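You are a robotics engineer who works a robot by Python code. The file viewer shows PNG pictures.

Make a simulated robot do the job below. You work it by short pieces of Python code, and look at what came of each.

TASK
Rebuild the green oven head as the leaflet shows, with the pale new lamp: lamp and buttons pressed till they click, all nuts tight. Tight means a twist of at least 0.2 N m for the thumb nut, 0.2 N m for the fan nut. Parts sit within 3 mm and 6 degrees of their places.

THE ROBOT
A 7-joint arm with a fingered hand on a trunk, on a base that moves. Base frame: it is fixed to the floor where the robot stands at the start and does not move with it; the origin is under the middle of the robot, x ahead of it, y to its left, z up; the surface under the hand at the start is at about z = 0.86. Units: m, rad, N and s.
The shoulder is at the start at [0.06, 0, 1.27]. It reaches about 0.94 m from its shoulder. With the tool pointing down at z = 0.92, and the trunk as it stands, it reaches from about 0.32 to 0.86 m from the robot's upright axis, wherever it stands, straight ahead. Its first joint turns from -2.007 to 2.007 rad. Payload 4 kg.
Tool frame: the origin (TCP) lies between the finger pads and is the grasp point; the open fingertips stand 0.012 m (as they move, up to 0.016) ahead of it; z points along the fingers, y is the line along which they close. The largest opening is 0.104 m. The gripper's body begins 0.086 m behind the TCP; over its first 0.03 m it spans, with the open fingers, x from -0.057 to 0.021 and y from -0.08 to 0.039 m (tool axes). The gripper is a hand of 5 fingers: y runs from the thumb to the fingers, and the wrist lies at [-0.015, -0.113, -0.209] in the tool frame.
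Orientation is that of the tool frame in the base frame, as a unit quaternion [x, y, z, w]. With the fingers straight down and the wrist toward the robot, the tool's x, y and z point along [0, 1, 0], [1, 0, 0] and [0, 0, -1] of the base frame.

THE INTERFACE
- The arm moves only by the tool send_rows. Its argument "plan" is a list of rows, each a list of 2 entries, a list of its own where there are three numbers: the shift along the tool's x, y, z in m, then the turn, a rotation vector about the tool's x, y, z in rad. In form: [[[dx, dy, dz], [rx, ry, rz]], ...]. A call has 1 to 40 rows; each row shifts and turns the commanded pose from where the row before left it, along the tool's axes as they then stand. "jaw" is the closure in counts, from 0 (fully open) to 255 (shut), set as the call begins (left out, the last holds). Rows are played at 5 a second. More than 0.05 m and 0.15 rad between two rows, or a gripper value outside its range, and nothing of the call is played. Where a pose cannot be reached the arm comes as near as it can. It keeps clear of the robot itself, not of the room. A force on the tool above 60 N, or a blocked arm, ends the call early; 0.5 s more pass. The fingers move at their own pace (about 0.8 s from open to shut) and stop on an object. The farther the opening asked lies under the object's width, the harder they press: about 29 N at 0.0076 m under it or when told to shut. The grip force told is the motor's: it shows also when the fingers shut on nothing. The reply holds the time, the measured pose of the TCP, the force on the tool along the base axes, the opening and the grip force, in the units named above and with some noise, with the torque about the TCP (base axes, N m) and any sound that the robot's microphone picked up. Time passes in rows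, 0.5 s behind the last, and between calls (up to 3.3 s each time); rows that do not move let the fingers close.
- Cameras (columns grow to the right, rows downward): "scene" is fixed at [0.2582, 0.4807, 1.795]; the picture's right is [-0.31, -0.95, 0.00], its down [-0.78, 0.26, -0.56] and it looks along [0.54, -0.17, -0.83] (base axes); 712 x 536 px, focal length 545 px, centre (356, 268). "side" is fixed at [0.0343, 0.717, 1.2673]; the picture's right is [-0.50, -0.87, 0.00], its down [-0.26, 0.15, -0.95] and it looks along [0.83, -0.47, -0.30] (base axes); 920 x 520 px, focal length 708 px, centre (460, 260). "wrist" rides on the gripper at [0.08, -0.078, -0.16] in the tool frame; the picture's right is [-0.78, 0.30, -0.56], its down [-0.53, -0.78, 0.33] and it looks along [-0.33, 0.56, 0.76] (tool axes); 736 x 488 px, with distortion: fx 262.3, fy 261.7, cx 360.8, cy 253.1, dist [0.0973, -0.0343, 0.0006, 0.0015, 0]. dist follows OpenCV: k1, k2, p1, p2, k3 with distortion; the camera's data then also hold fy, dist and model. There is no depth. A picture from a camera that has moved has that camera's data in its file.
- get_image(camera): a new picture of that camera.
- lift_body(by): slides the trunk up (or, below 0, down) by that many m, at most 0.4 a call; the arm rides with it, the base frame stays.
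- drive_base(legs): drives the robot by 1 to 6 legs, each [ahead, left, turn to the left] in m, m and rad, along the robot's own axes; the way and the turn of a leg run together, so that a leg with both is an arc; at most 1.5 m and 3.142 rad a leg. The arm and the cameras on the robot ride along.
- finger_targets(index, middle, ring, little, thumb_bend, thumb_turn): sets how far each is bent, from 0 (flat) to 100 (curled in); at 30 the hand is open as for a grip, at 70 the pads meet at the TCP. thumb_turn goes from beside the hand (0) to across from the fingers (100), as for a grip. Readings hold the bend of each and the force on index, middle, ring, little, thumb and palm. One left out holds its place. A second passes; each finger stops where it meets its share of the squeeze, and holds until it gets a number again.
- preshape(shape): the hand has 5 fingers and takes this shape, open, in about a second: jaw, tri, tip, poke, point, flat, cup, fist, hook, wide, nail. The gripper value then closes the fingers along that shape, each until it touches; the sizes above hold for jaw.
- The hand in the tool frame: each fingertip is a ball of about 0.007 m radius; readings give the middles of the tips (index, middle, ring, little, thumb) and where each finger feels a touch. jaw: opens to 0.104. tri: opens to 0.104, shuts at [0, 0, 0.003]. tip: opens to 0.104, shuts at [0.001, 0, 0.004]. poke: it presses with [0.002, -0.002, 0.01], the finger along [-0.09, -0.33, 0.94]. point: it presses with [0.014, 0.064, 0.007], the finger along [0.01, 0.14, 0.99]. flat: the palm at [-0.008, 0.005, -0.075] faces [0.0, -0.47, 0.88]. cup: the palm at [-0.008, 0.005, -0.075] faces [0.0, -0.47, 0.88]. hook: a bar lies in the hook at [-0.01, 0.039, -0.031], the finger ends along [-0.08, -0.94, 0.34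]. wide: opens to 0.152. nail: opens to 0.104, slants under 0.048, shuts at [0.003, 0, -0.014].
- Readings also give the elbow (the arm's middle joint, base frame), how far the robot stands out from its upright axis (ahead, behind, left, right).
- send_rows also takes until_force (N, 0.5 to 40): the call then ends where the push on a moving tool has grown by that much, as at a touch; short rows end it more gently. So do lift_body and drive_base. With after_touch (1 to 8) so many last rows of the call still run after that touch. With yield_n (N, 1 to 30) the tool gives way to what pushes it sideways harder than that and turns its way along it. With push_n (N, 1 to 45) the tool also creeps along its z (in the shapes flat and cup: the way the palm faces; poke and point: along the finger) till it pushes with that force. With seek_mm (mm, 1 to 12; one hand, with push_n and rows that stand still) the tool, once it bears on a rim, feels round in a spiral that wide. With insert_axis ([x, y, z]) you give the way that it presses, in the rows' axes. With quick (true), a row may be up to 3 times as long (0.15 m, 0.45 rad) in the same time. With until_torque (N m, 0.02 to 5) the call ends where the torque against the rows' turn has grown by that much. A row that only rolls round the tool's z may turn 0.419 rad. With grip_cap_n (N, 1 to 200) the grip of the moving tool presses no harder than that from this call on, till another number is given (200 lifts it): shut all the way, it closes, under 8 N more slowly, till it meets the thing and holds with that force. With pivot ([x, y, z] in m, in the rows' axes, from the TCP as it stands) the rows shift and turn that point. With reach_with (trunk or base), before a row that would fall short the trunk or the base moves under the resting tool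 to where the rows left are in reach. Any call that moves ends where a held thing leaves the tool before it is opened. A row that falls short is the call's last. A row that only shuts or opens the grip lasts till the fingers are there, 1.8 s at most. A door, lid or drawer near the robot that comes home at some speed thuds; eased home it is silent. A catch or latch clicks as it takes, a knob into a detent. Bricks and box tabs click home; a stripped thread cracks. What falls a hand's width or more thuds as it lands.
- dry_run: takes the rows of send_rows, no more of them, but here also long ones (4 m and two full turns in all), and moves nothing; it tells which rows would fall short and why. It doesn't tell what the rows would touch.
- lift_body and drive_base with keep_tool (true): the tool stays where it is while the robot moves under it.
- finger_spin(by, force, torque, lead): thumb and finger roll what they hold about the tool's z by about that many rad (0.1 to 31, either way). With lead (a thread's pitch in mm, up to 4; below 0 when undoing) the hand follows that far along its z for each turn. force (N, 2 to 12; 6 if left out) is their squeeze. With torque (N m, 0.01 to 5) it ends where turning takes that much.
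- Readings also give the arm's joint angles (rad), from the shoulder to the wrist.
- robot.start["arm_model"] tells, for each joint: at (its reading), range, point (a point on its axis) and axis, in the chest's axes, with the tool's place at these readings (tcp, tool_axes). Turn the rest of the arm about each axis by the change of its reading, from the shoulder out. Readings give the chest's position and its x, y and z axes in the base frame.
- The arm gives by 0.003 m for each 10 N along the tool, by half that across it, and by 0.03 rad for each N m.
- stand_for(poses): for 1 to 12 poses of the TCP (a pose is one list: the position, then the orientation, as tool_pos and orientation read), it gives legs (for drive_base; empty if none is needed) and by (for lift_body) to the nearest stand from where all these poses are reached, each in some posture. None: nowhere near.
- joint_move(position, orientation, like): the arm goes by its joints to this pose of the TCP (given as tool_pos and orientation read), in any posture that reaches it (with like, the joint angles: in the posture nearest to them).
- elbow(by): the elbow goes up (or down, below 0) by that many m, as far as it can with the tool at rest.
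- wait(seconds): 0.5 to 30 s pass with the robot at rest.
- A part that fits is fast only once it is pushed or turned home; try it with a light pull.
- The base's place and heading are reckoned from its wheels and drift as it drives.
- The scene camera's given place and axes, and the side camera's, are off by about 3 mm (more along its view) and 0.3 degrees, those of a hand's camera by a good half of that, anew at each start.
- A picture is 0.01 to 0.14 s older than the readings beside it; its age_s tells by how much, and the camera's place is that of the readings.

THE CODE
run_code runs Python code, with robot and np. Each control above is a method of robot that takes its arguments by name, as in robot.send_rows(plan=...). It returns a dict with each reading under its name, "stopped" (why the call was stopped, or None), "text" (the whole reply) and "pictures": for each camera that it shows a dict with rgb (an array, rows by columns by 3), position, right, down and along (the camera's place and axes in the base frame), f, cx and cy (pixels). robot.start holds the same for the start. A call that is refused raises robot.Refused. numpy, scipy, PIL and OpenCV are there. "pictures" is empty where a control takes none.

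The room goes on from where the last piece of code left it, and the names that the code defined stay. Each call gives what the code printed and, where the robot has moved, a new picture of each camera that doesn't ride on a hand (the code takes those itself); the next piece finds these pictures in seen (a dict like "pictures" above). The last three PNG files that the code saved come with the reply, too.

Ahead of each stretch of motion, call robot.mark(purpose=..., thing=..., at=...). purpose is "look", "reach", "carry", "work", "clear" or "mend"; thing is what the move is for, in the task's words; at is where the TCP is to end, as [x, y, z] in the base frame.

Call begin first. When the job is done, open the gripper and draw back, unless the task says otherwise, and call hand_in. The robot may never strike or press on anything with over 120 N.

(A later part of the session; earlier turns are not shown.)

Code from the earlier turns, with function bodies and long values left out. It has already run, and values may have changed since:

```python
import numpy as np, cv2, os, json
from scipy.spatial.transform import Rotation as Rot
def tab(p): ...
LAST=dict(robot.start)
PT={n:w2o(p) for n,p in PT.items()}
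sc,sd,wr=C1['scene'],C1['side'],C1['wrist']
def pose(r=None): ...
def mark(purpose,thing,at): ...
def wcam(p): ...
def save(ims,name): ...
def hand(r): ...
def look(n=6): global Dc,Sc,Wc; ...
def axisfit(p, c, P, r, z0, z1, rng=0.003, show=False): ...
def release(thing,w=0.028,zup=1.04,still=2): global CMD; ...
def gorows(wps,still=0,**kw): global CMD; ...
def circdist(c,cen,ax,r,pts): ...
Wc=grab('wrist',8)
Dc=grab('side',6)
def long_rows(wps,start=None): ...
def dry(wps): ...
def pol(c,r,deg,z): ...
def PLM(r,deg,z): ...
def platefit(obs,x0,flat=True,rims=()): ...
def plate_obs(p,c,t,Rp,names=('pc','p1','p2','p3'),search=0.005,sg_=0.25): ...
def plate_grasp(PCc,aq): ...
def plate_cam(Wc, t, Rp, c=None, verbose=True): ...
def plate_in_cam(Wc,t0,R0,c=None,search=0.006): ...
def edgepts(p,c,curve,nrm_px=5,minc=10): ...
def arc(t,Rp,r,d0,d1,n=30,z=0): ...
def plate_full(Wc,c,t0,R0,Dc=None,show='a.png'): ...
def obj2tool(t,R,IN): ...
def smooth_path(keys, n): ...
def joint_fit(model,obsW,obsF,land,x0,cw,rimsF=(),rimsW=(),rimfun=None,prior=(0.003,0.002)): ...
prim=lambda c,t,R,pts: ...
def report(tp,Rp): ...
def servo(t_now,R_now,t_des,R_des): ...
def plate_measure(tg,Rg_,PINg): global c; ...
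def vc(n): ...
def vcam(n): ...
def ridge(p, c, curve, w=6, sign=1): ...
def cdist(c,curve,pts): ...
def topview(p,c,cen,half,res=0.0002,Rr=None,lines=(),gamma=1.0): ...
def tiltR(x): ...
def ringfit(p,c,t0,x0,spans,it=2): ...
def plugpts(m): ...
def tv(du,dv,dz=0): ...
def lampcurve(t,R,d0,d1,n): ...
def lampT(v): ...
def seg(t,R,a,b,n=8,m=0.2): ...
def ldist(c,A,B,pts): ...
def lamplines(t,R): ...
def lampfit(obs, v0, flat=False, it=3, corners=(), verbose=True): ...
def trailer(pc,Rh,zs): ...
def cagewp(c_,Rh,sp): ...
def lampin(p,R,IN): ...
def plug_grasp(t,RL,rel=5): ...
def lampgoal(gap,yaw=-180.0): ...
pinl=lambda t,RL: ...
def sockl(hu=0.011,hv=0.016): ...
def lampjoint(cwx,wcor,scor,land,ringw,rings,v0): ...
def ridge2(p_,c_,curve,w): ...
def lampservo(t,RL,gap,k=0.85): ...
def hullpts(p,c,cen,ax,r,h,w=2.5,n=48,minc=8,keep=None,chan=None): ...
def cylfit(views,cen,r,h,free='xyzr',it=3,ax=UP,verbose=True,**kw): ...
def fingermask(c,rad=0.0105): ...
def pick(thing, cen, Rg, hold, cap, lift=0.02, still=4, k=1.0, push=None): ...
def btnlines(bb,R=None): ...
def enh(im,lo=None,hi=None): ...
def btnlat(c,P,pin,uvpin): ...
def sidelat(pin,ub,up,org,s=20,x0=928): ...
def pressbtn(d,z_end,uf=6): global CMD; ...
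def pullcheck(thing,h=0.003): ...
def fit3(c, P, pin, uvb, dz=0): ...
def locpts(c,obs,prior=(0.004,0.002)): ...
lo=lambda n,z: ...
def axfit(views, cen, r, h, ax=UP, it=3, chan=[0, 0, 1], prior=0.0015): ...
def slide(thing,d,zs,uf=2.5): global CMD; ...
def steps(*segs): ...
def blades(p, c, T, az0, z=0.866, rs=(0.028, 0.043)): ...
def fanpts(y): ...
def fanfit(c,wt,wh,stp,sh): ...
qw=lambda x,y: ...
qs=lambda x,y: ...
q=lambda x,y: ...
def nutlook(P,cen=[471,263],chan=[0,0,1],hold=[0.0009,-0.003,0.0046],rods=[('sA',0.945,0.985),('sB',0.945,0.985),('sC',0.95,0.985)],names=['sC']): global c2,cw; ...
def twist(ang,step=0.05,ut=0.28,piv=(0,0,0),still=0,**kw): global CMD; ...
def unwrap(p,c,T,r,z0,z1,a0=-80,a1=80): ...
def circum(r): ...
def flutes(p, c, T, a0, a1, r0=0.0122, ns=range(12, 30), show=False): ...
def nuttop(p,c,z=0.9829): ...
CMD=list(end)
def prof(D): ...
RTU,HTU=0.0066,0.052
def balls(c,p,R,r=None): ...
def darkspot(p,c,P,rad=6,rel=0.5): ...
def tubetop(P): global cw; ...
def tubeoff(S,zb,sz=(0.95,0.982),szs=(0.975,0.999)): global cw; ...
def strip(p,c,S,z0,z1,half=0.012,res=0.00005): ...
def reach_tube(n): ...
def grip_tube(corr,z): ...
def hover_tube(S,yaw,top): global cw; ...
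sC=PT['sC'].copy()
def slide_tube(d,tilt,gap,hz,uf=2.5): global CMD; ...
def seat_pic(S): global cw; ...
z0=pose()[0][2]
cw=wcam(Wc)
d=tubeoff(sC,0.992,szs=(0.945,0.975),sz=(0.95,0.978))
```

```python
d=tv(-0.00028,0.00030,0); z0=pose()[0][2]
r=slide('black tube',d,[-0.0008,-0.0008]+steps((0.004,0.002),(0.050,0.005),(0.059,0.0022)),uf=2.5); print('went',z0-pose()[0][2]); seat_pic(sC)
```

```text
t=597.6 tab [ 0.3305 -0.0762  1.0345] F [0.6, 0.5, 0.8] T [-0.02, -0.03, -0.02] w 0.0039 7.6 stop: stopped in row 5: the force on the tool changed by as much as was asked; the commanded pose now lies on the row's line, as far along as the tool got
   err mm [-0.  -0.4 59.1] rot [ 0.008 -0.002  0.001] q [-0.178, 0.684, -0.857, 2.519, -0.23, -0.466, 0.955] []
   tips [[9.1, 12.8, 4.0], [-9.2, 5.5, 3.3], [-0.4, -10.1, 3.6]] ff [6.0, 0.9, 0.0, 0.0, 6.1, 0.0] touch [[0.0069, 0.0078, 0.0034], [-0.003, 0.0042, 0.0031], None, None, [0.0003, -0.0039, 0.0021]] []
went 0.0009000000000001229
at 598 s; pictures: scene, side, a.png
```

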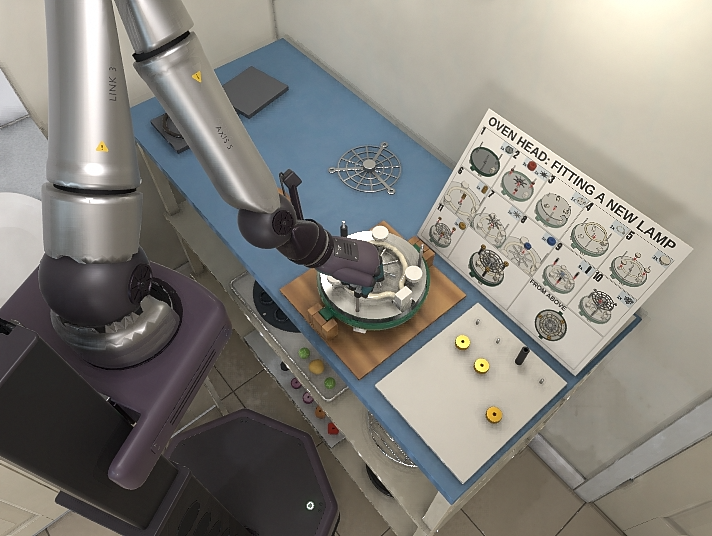

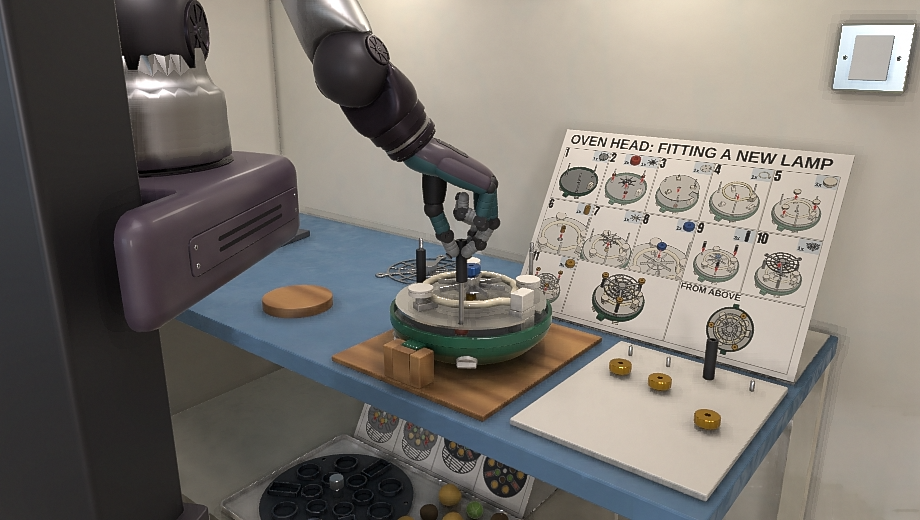

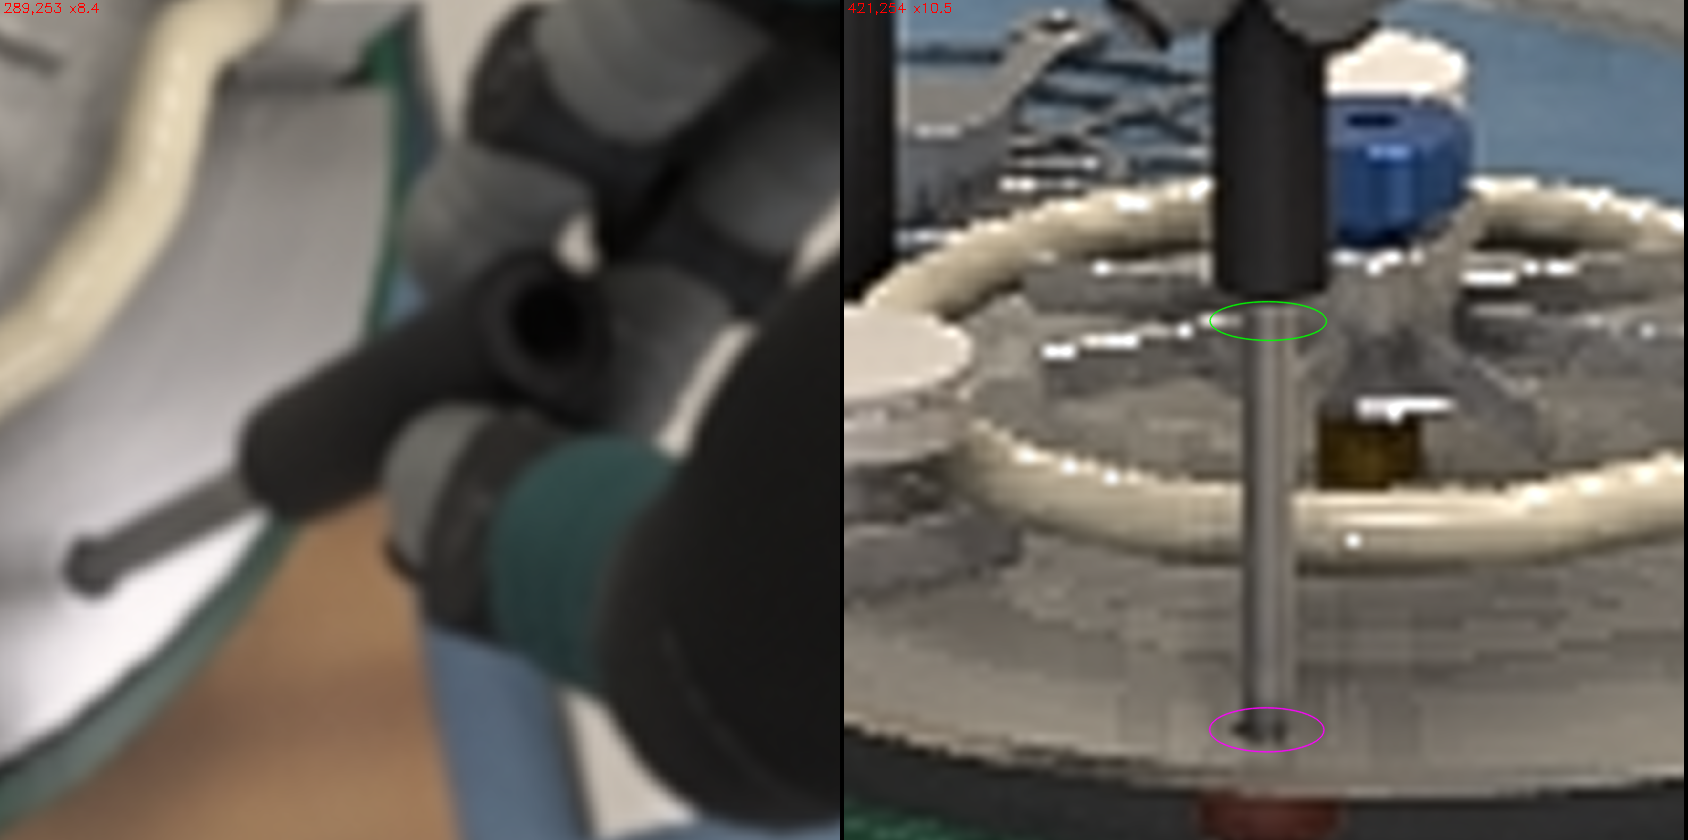

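```python
look(12); cw=wcam(Wc)
d=tubeoff(sC,0.991,szs=(0.945,0.975),sz=(0.95,0.978))
save([strip(Dc,sd,sC,0.94,1.03),strip(Wc,cw,sC,0.94,1.03),strip(Sc,sc,sC,0.94,1.03)],'a.png')
print(tab(CMD[0]),tab(pose()[0]))
for z in [(0.945,0.955),(0.955,0.965),(0.965,0.975),(0.975,0.982)]:
    print(z,[tuple(float(round(x*1e3,2)) for x in axisfit(p,c,sC,0.0028,z[0],z[1],0.003)[::2]) for p,c in [(Dc,sd),(Wc,cw)]])
for z in [(0.992,0.997),(0.997,1.002),(1.002,1.007),(1.007,1.012),(1.012,1.02)]:
    print(z,[tuple(float(round(x*1e3,2)) for x in axisfit(p,c,sC,RTU,z[0],z[1],0.003)[::2]) for p,c in [(Dc,sd),(Wc,cw)]])
print(LAST['text'])
```

```text
side stud 0.15 3.05 tube low 0.45 6.85 higher 0.05 6.55 diff 0.3 l [-0.78 -0.62]
   wrist stud 1.15 2.75 tube low 0.7 6.7 higher -0.6 6.1 diff -0.45 l [-0.29  0.96]
   scene stud -0.3 2.7 tube low -0.2 6.1 higher -0.05 6.25 diff 0.1 l [-0.65 -0.76]
   offset (table) mm [-0.01 -0.47  0.  ]
[ 0.3307 -0.0758  1.0335] [ 0.3305 -0.0762  1.0345]
(0.945, 0.955) [(0.2, 3.1), (1.2, 2.8)]
(0.955, 0.965) [(0.1, 3.0), (1.25, 2.75)]
(0.965, 0.975) [(2.2, 3.3), (1.15, 2.75)]
(0.975, 0.982) [(2.2, 3.3), (0.55, 2.95)]
(0.992, 0.997) [(0.45, 6.85), (0.65, 6.65)]
(0.997, 1.002) [(0.05, 6.55), (0.6, 6.7)]
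(1.002, 1.007) [(0.05, 6.55), (-0.4, 6.1)]
(1.007, 1.012) [(0.1, 6.5), (-1.85, 6.1)]
(1.012, 1.02) [(0.05, 6.55), (-3.0, 6.1)]
time: 597.6
tool_pos: [0.7267, 0.3248, 1.0345]
orientation: [0.993, -0.113, 0.016, 0.019]
ft_force: [0.6, 0.5, 0.8]
wrist_torque: [-0.02, -0.03, -0.02]
grip_width: 0.0039
finger_force: 7.6
shape: tri
bend: [66.0, 71.0, 100.0, 100.0, 69.0, 100.0]
finger forces: [6.0, 0.9, 0.0, 0.0, 6.1, 0.0]
fingertips: [[0.0091, 0.0128, 0.004], [-0.0092, 0.0055, 0.0033], [-0.0252, -0.0037, -0.066], [-0.0371, -0.0058, -0.0696], [-0.0004, -0.0101, 0.0036]]
touch: [[0.0069, 0.0078, 0.0034], [-0.003, 0.0042, 0.0031], -, -, [0.0003, -0.0039, 0.0021]]
joint angles: [-0.178, 0.684, -0.857, 2.519, -0.23, -0.466, 0.955]
elbow: [0.8706, 0.5442, 1.5396]
joints allow a turn about the tool's z of: [3.84, -6.283]
trunk travel left (down, up): [-0.852, 0.138]
robot x, y, heading: [0.6341, 0.6925, -0.696]
stands out: [0.36, 0.276, 0.276, 0.276]
chest position: [0.6357, 0.6908, 1.2713]
chest axes: [[0.7705, -0.6374, -0.001], [0.6374, 0.7705, -0.0004], [0.0011, -0.0003, 1.0]]
stopped in row 5: the force on the tool changed by as much as was asked; the commanded pose now lies on the row's line, as far along as the tool got
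at 598 s; pictures: a.png
```

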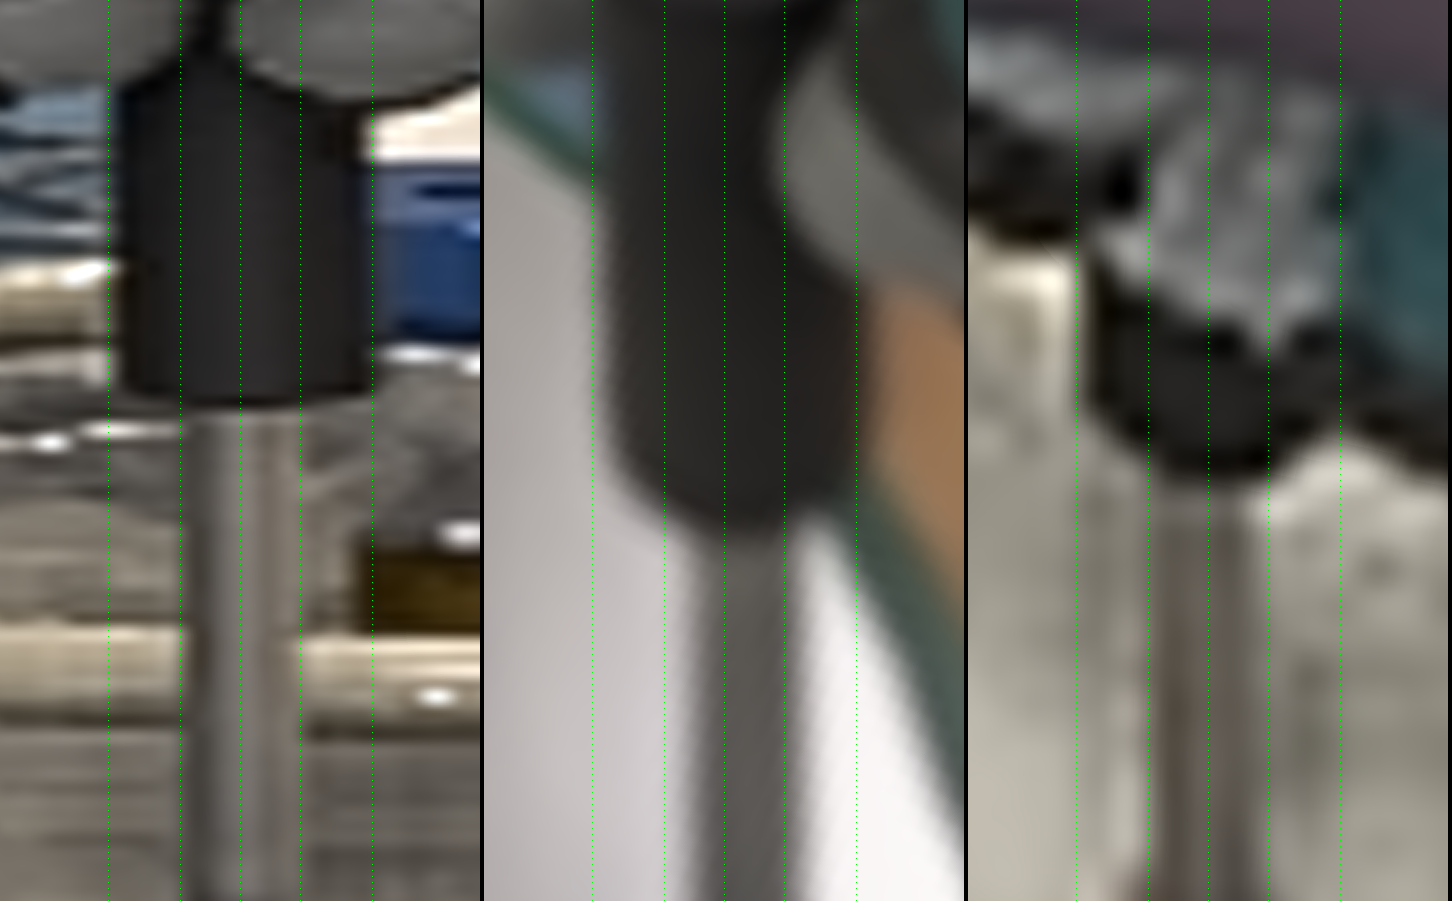

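```python
mark('carry','black tube',sC*[1,1,0]+[0,0,0.981])
r=gorows([(CMD[0]+tv(-0.0001,0.00028,0.0005),None)])
look(12); cw=wcam(Wc)
d=tubeoff(sC,0.992,szs=(0.945,0.965),sz=(0.95,0.975))
save([strip(Dc,sd,sC,0.94,1.03),strip(Wc,cw,sC,0.94,1.03)],'a.png')
```

```text
t=598.0 tab [ 0.3306 -0.0764  1.0349] F [-1.2, 1.0, 0.7] T [-0.01, 0.0, -0.02] w 0.0039 7.8 stop: None
   err mm [ 0.3 -0.7  0.9] rot [ 0.008 -0.002  0.001] q [-0.18, 0.682, -0.859, 2.519, -0.23, -0.464, 0.953] []
   side stud 0.15 3.05 tube low 0.35 6.75 higher -0.0 6.5 diff 0.2 l [-0.78 -0.62]
   wrist stud 1.15 2.75 tube low 0.6 6.7 higher -0.95 6.1 diff -0.55 l [-0.29  0.96]
   scene stud -0.3 2.7 tube low -0.2 6.1 higher -0.05 6.15 diff 0.1 l [-0.65 -0.76]
   offset (table) mm [ 0.16 -0.53  0.  ]
at 598 s; pictures: scene, side, a.png
```

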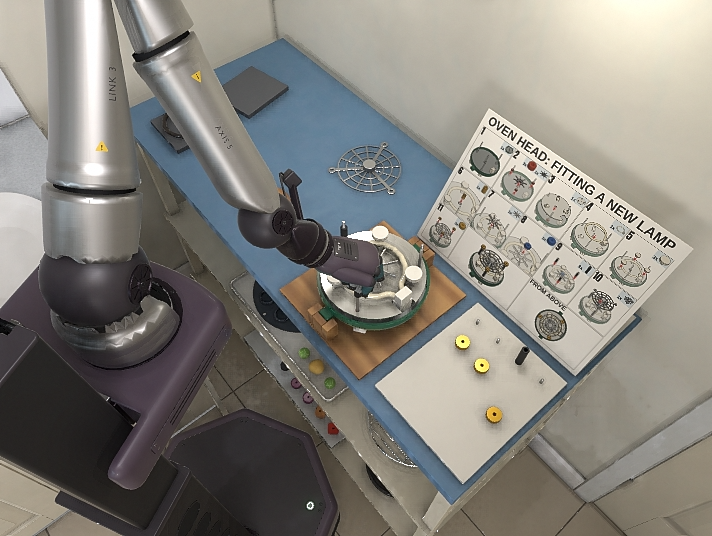

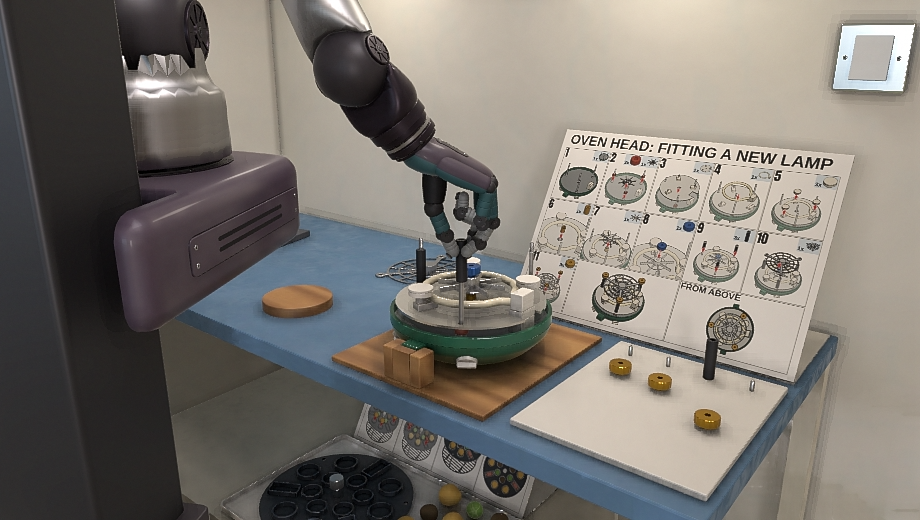

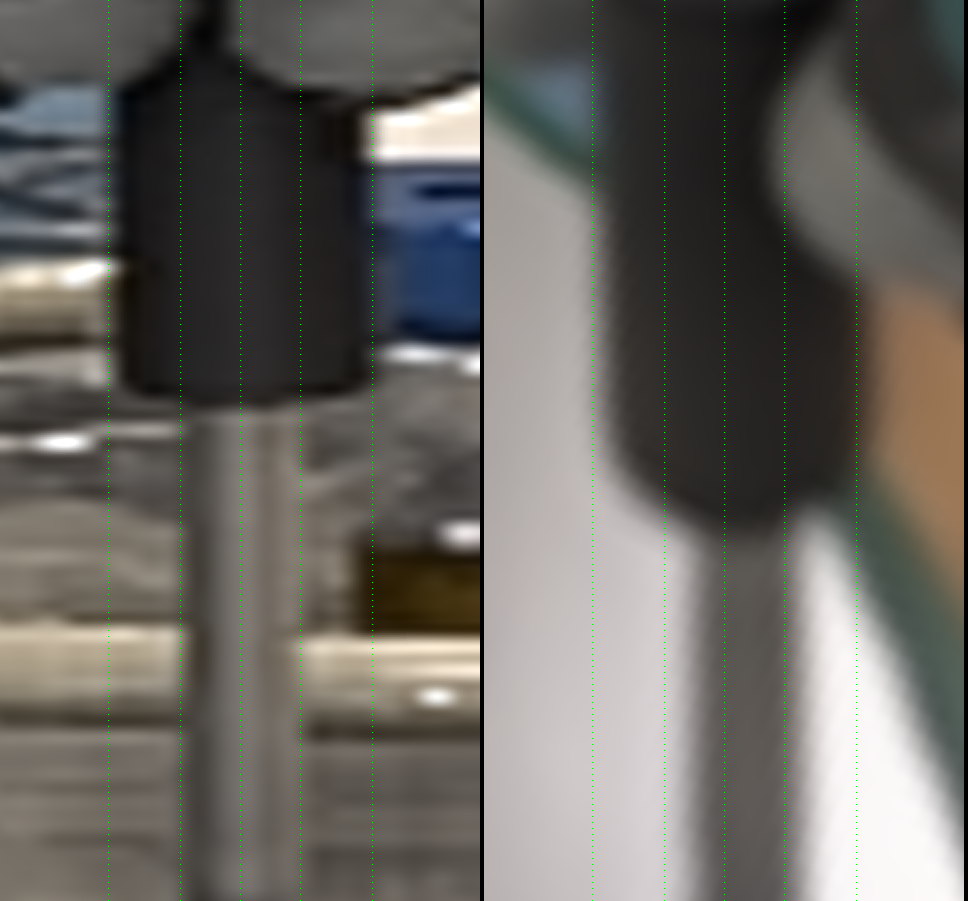

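```python
p0=CMD[0].copy(); z0=pose()[0][2]; u_=tv(-0.25,0.97,0)
wp=[(p0+[0,0,-0.0008],None),(p0+[0,0,-0.0012],None)]
for i in range(1,6): wp.append((p0+u_*0.00022*i+[0,0,-0.0012-0.0002*i],None))
for z in steps((0.004,0.002),(0.048,0.005),(0.057,0.0022)): wp.append((p0+u_*(0.0011-0.0007*min(1,z/0.015))+[0,0,-0.0022-z],None))
r=gorows(wp,until_force=4); hand(r); print('went',z0-pose()[0][2])
if r['stopped']:
    i=int(np.argmin([abs(w[0][2]-CMD[0][2]) for w in wp])); CMD=[np.r_[wp[i][0][:2],CMD[0][2]-0.001],CMD[1]]
seat_pic(sC)
```

```text
t=603.1 tab [ 0.33   -0.0738  0.9789] F [0.2, -1.0, 1.3] T [-0.01, -0.02, -0.01] w 0.0044 7.9 stop: stopped in row 22: the force on the tool changed by as much as was asked; the commanded pose now lies on the row's line, as far along as the tool got
   err mm [-1.   1.   4.1] rot [ 0.006 -0.002  0.003] q [-0.094, 0.942, -0.712, 2.478, -0.117, -0.66, 1.004] []
   tips [[9.1, 12.8, 4.0], [-9.2, 5.5, 3.3], [-1.1, -9.1, 2.7]] ff [7.0, 1.2, 0.0, 0.1, 6.5, 0.1] touch [[0.0073, 0.0079, 0.004], [-0.0032, 0.0028, 0.0034], None, None, [0.0003, -0.0038, 0.0026]] []
went 0.05599999999999994
at 603 s; pictures: scene, side, a.png
```

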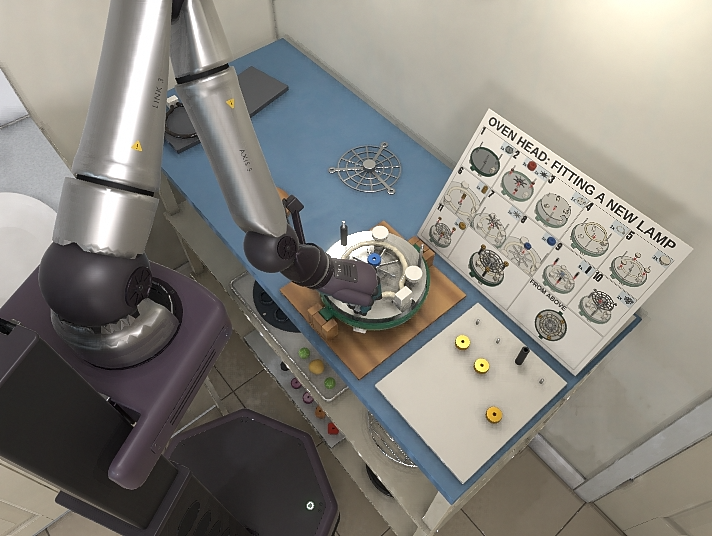

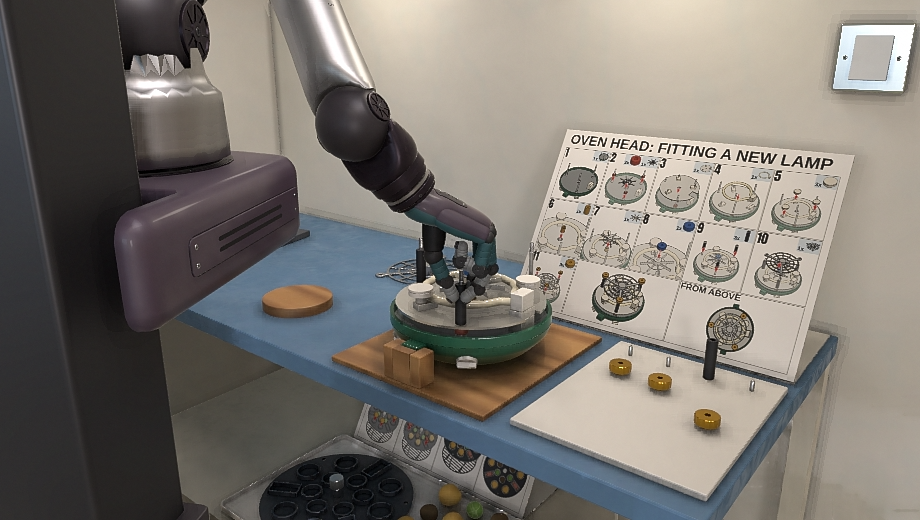

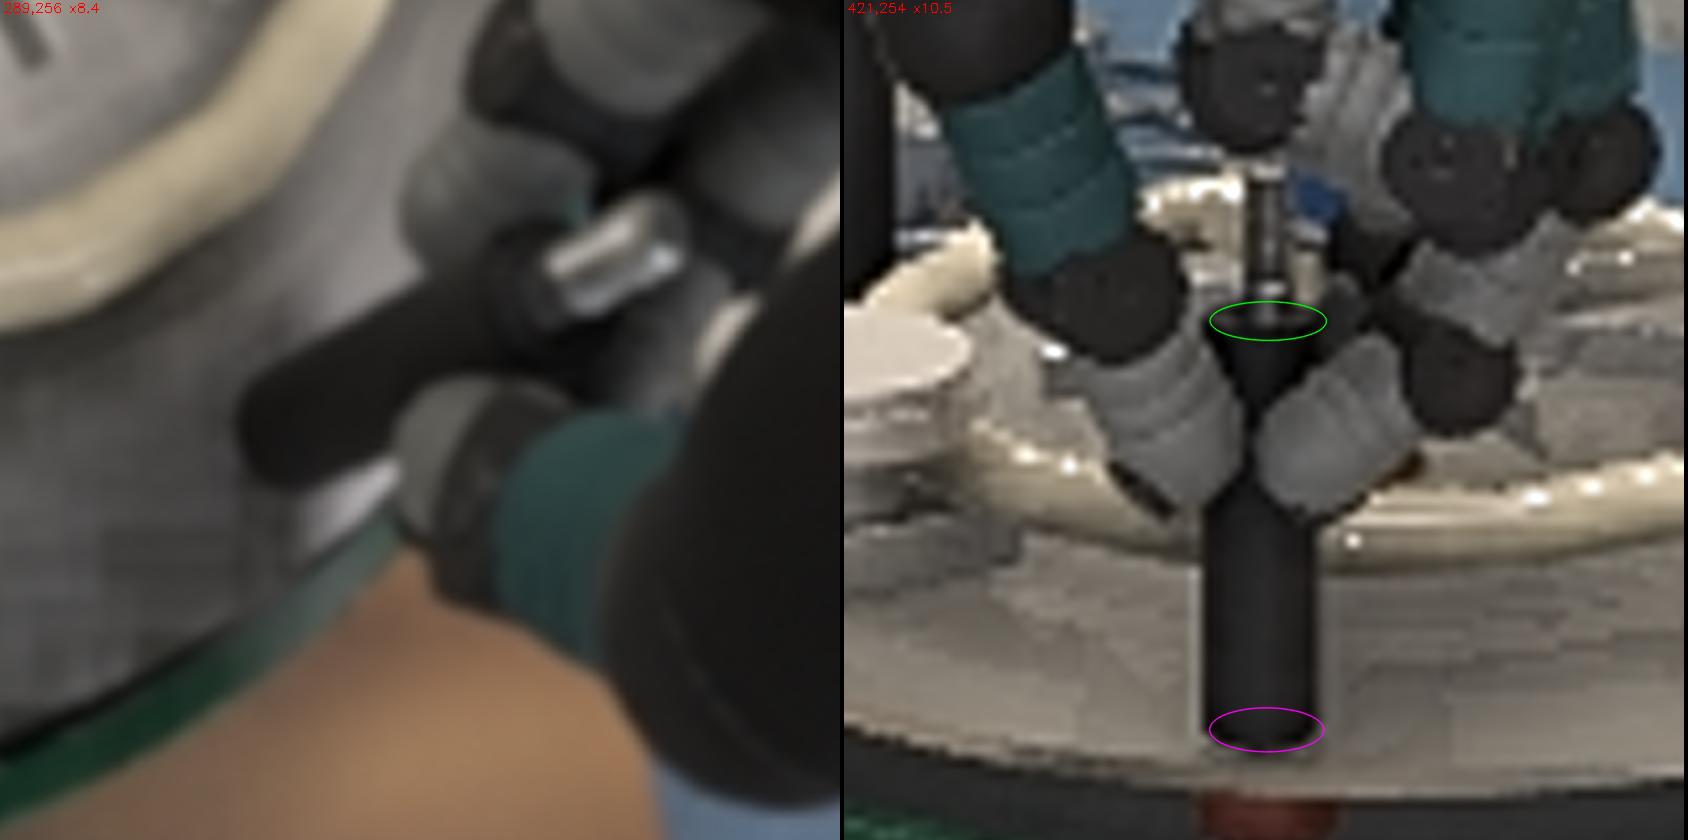

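```python
release('black tube',w=0.03,zup=1.03)
reach_tube('tube3')
```

```text
t=605.6 tab [ 0.3302 -0.0734  1.0313] F [-0.4, 0.6, 0.4] T [0.03, 0.03, -0.02] w 0.03 0.0 stop: None
[]
t=609.2 tab [ 0.0883 -0.2612  0.9378] F [-0.1, -0.6, 1.3] T [0.0, 0.0, 0.0] w 0.03 0.2 stop: None
   rows 12 err mm [-0.4  0.9 -0.2] rot [-0.004 -0.    -0.002] q [0.569, 1.176, -0.562, 1.464, -0.155, 0.206, 1.194] []
   tips [[8.2, 22.5, 4.1], [-8.5, 22.1, 4.4], [0.4, -23.0, 2.3]] ff [0.0, 0.0, 0.0, 0.0, 0.0, 0.0] touch None []
px [335.8 304. ] top by wrist [ 0.0891 -0.2645  0.92  ] in tool (cam) mm [ 2.8 -1.1 19.3]  fixed cams in tool (kin) [ 1.4  0.2 17.8]  vs CMD [ 0.5 -0.  18. ]
at 609 s; pictures: scene, side, a.png
```

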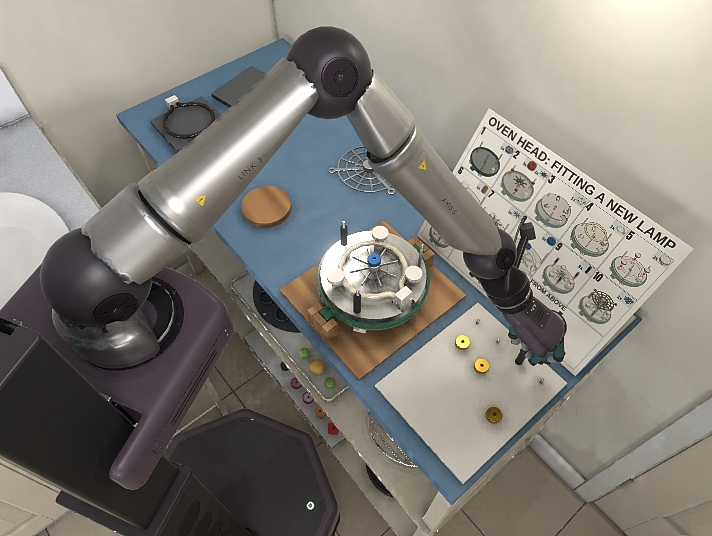

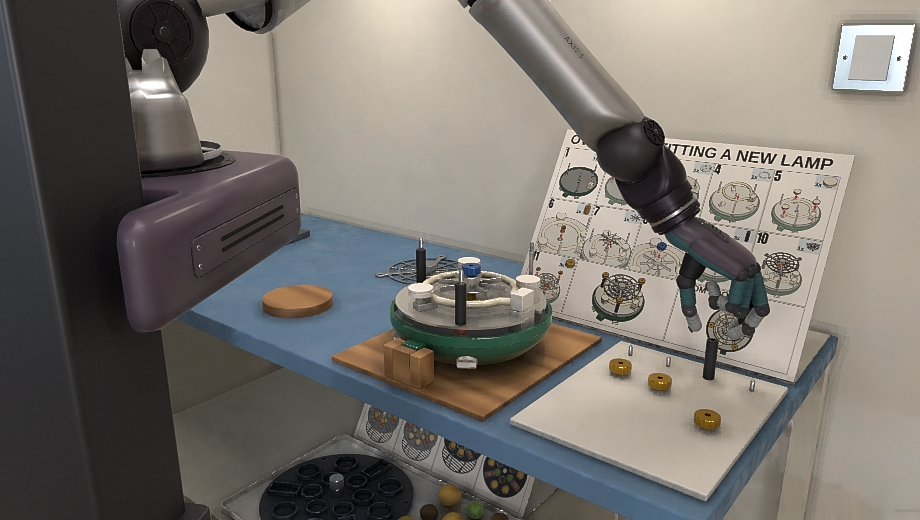

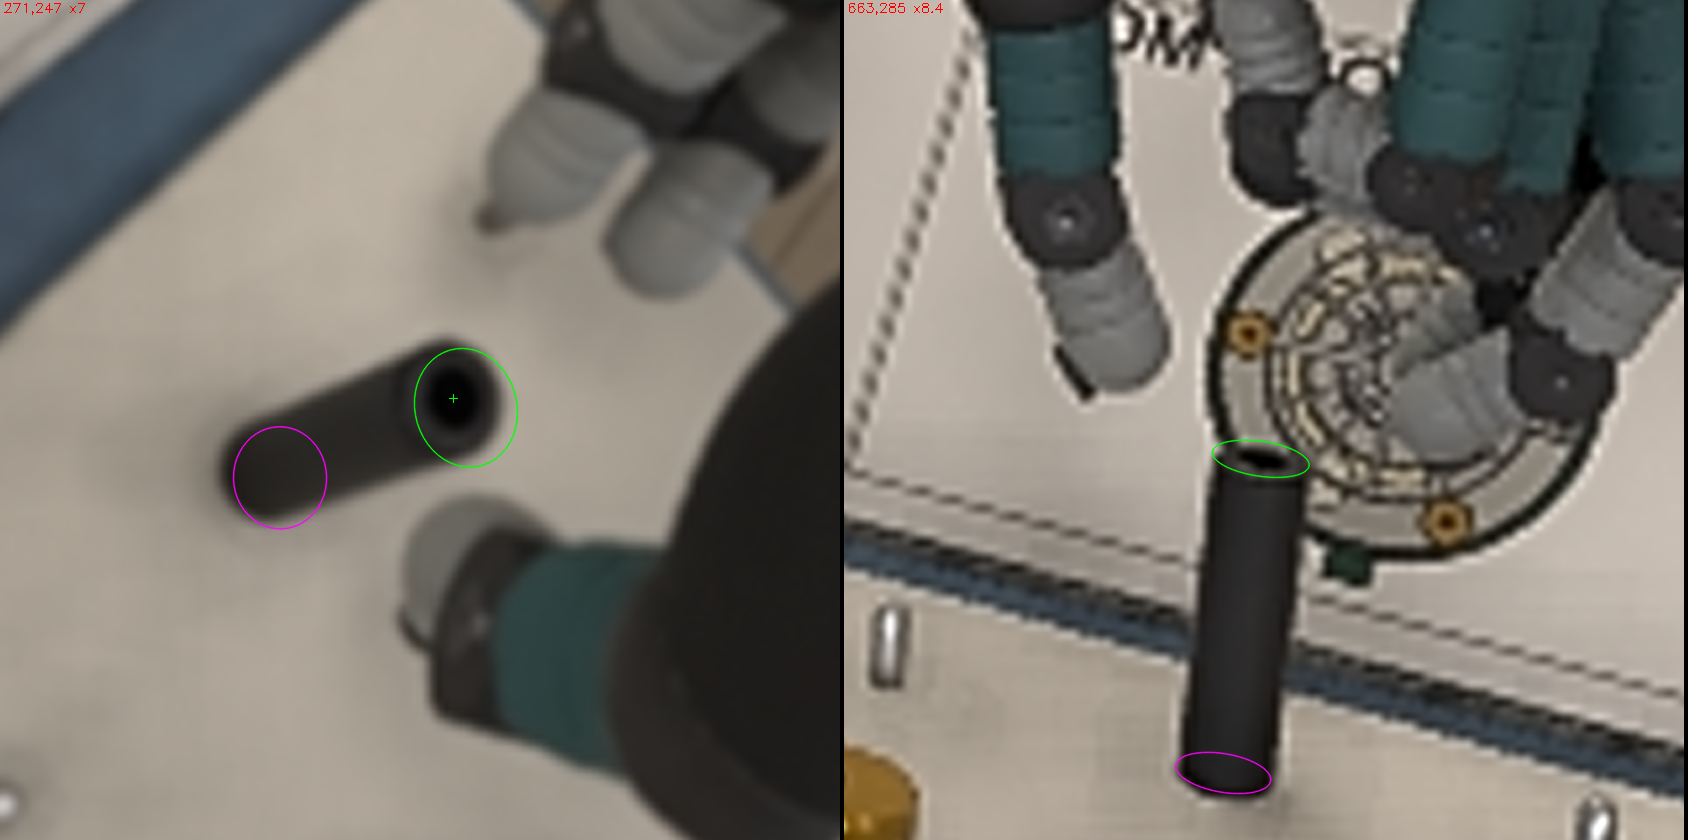

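```python
grip_tube((0.0017,-0.0005),0.9148)
sB=PT['sB']+tv(0.0003,0.0002,0)
d=hover_tube(sB,-125,0.9195)
```

```text
t=610.8 tab [ 0.0886 -0.2623  0.9162] F [1.2, -0.8, -0.7] T [-0.02, 0.0, 0.02] w 0.03 0.2 stop: None
   rows 5 err mm [-1.2  1.   1.4] rot [-0.004 -0.    -0.002] q [0.564, 1.236, -0.567, 1.435, -0.14, 0.185, 1.213] []
t=613.2 tab [ 0.0887 -0.2622  0.9162] F [-0.1, -0.1, -0.6] T [0.03, -0.02, 0.0] w 0.0036 6.4 stop: None
   tips [[9.6, 5.7, 3.7], [-8.9, 7.9, 4.0], [0.1, -12.7, 2.9]] ff [3.5, 3.9, 0.0, 0.0, 6.0, 0.0] touch [[0.0051, 0.0032, 0.0042], [-0.0058, 0.004, 0.0037], None, None, [-0.0006, -0.0076, 0.0026]] []
t=618.3 tab [ 0.329  -0.2287  1.0585] F [0.4, -0.7, 0.2] T [0.02, -0.03, -0.01] w 0.0033 7.8 stop: None
   rows 19 err mm [-2.2  1.2  1.5] rot [-0.004 -0.002 -0.001] q [0.059, 0.668, -0.618, 2.018, -0.192, 0.005, 0.836] []
   tips [[9.6, 5.7, 3.7], [-8.2, 8.5, 3.8], [0.1, -12.7, 2.9]] ff [4.0, 5.2, 0.0, 0.0, 7.2, 0.0] touch [[0.0055, 0.0031, 0.0038], [-0.0051, 0.0043, 0.0038], None, None, [-0.0001, -0.0063, 0.0026]] []
   side stud -0.05 3.15 tube low -1.4 6.8 higher -0.8 6.7 diff -1.35 l [-0.84 -0.54]
   wrist stud 0.25 2.75 tube low 2.35 6.65 higher 2.5 6.5 diff 2.1 l [-0.2   0.98]
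   scene stud 0.1 2.7 tube low -1.2 6.5 higher -0.95 6.55 diff -1.3 l [-0.78 -0.62]
   offset (table) mm [0.21 2.19 0.  ]
at 618 s; pictures: scene, side, a.png
```

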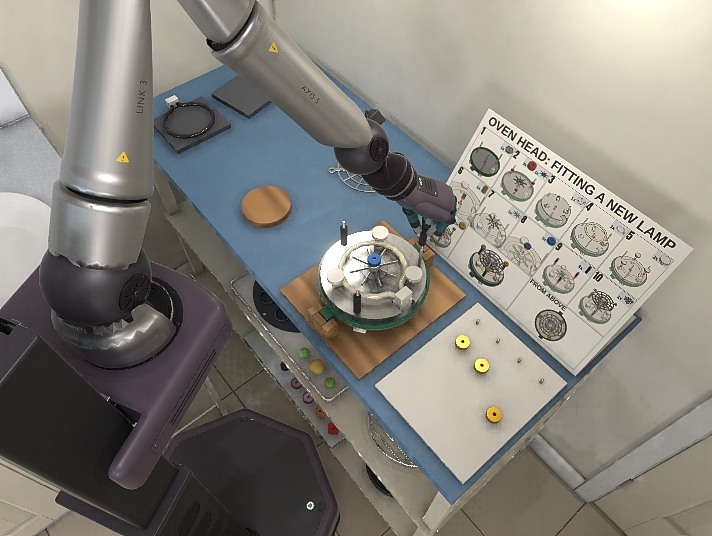

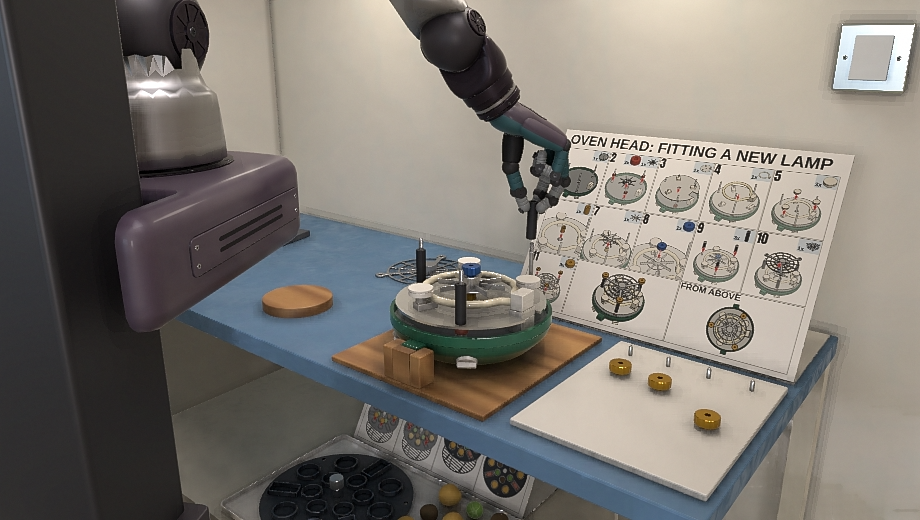

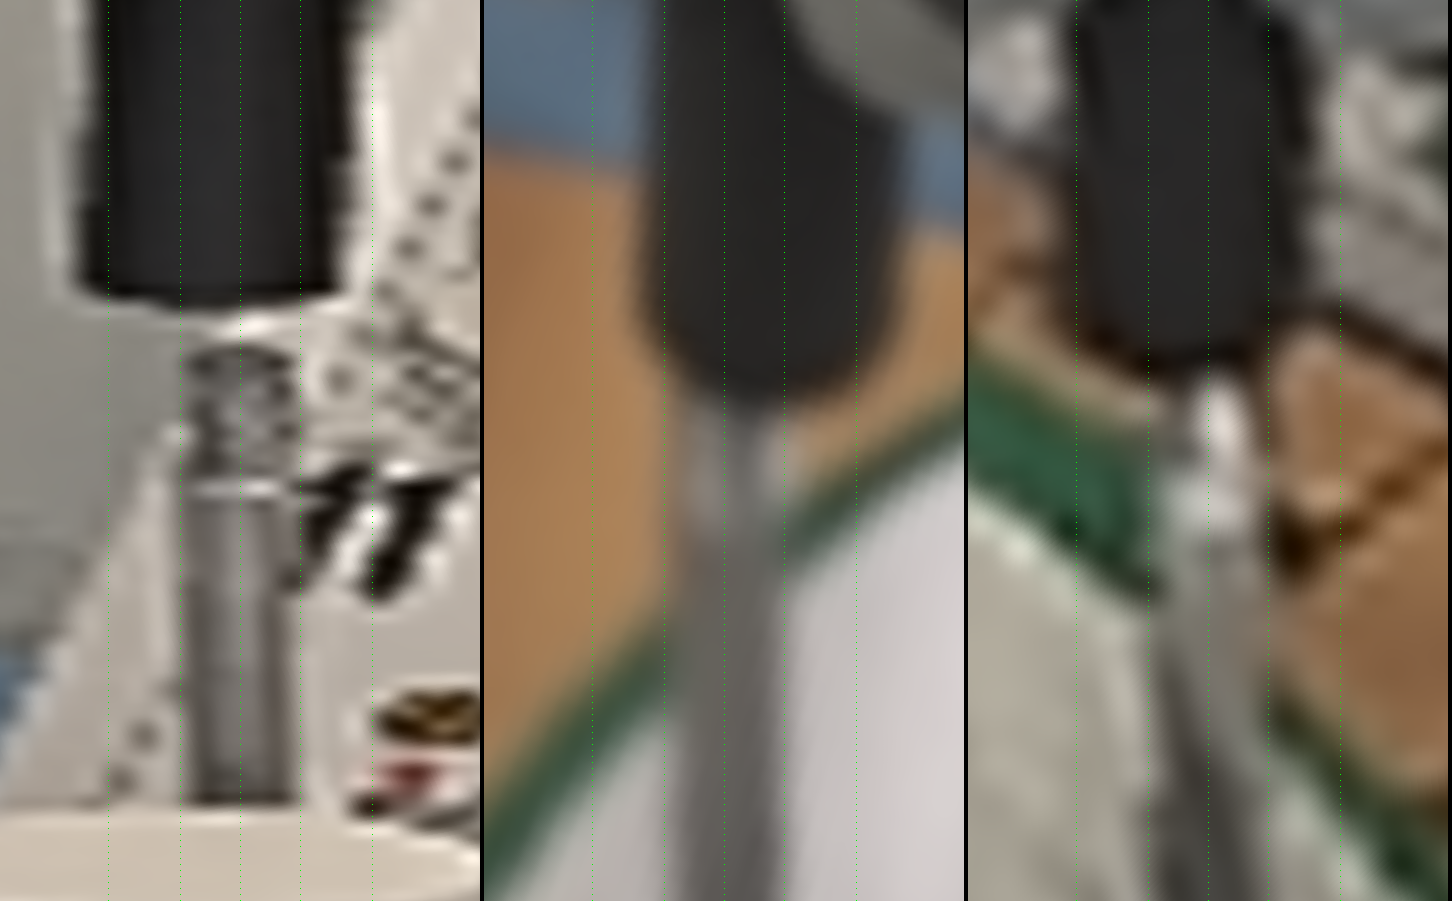

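```python
hz=0.0467; p0,R0=CMD; b0=p0+R0@np.array([0,0,hz]); Q=Rot.from_rotvec(np.cross(tv(-0.036,0,0),[0,0,1.])).as_matrix()
b1=b0-tv(0.0003,0.0019,0)-[0,0,0.005]; p1=b1+Q@(p0-b0)
r=gorows([(p1+[0,0,0.002],Q@R0),(p1,None)])
look(8); cw=wcam(Wc)
d=tubeoff(sB,1.0065,szs=(0.968,0.985),sz=(0.95,0.978))
save([strip(Dc,sd,sB,0.95,1.04),strip(Wc,cw,sB,0.95,1.04)],'a.png')
```

```text
t=619.1 tab [ 0.3309 -0.2319  1.0538] F [-0.4, 0.3, -0.3] T [-0.04, 0.01, 0.0] w 0.0033 7.0 stop: None
   err mm [-1.1  0.2  1.8] rot [-0.003 -0.003 -0.001] q [-0.007, 0.714, -0.674, 2.011, -0.173, -0.002, 0.853] []
   side stud -0.2 2.9 tube low -0.2 6.6 higher -0.05 6.85 diff -0.0 l [-0.84 -0.54]
   wrist stud 0.35 2.75 tube low -0.0 6.6 higher 0.2 6.5 diff -0.35 l [-0.18  0.98]
   scene stud -0.05 2.95 tube low 0.25 6.65 higher 0.2 6.8 diff 0.3 l [-0.78 -0.62]
   offset (table) mm [ 0.2  -0.32  0.  ]
at 619 s; pictures: scene, side, a.png
```

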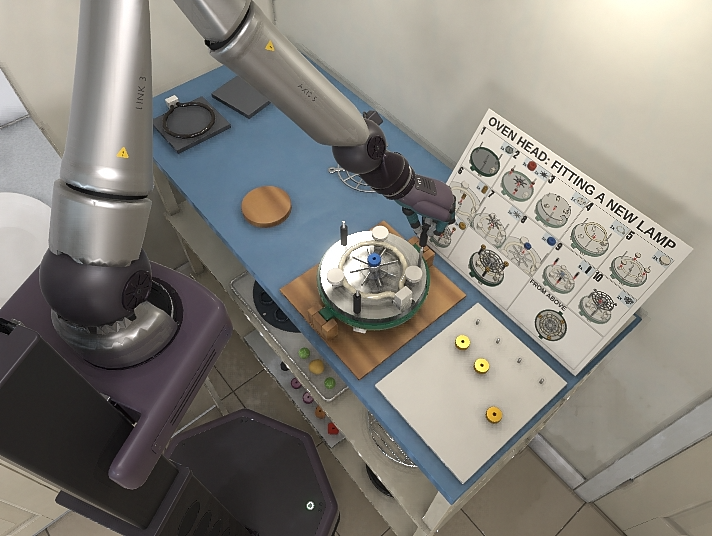

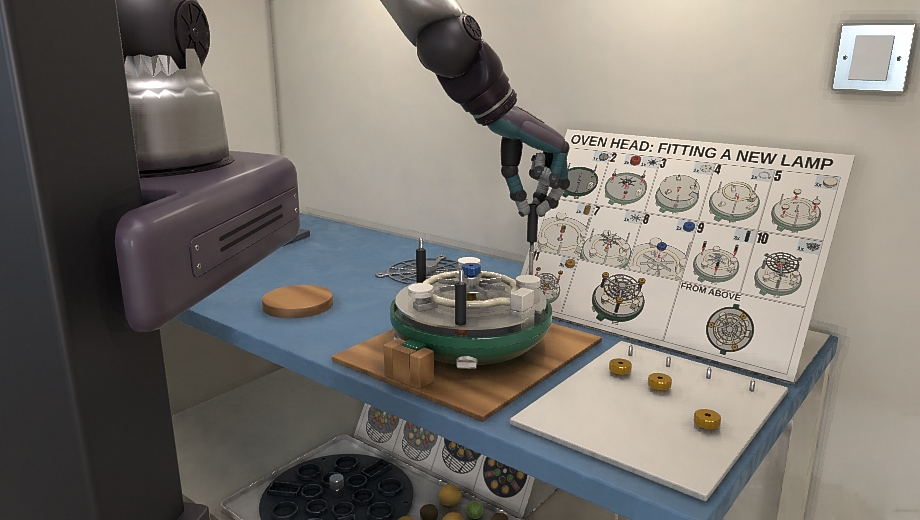

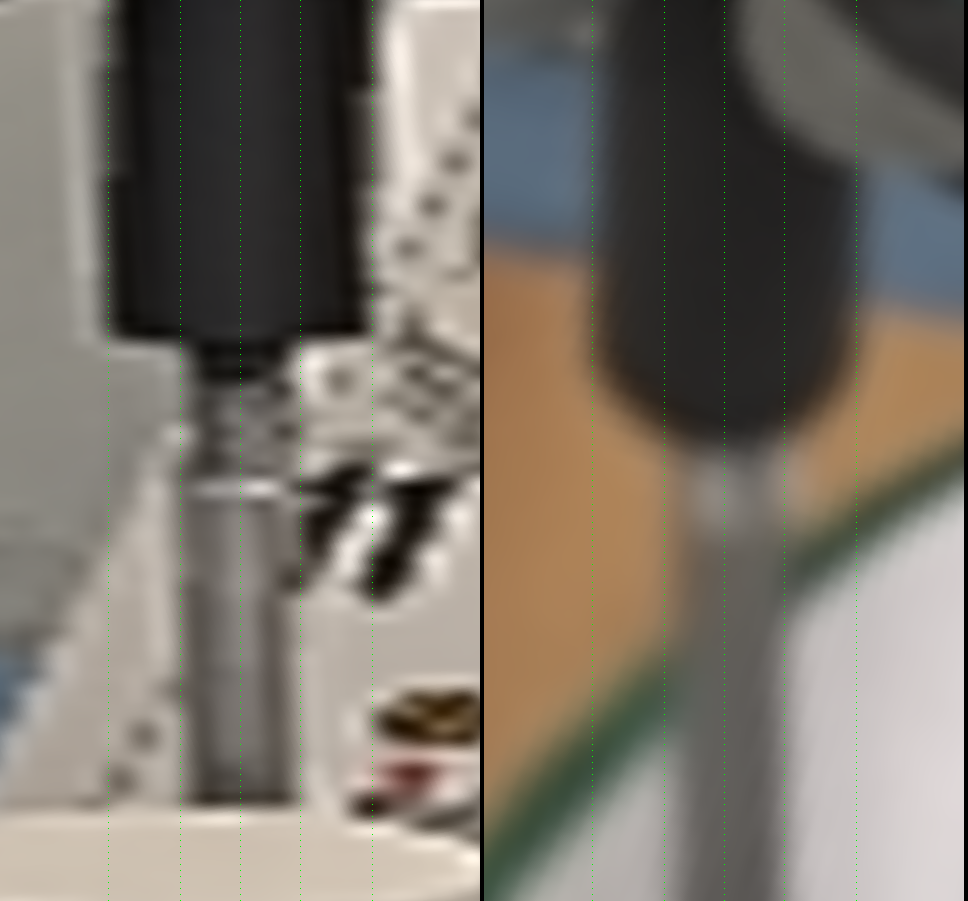

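```python
d=tv(0.0002,-0.00035,0); z0=pose()[0][2]
r=slide('black tube',d,steps((0.006,0.003),(0.019,0.0035),(0.064,0.005),(0.073,0.0022)),uf=3.5); print('went',z0-pose()[0][2]); seat_pic(sB)
```

```text
t=623.6 tab [ 0.3327 -0.2318  0.9838] F [0.2, 0.3, 2.9] T [-0.01, 0.0, 0.03] w 0.0033 7.9 stop: stopped in row 19: the force on the tool changed by as much as was asked; the commanded pose now lies on the row's line, as far along as the tool got
   err mm [0.8 0.7 4.8] rot [-0.003 -0.003 -0.001] q [0.009, 0.93, -0.646, 1.983, -0.166, -0.155, 0.967] []
   tips [[9.6, 5.7, 3.7], [-8.2, 8.5, 3.8], [0.1, -12.7, 2.9]] ff [4.2, 5.5, 0.0, 0.1, 7.8, 0.0] touch [[0.0061, 0.0028, 0.0041], [-0.005, 0.0043, 0.0037], None, None, [0.0003, -0.0071, 0.0026]] []
went 0.07000000000000006
at 624 s; pictures: scene, side, a.png
```

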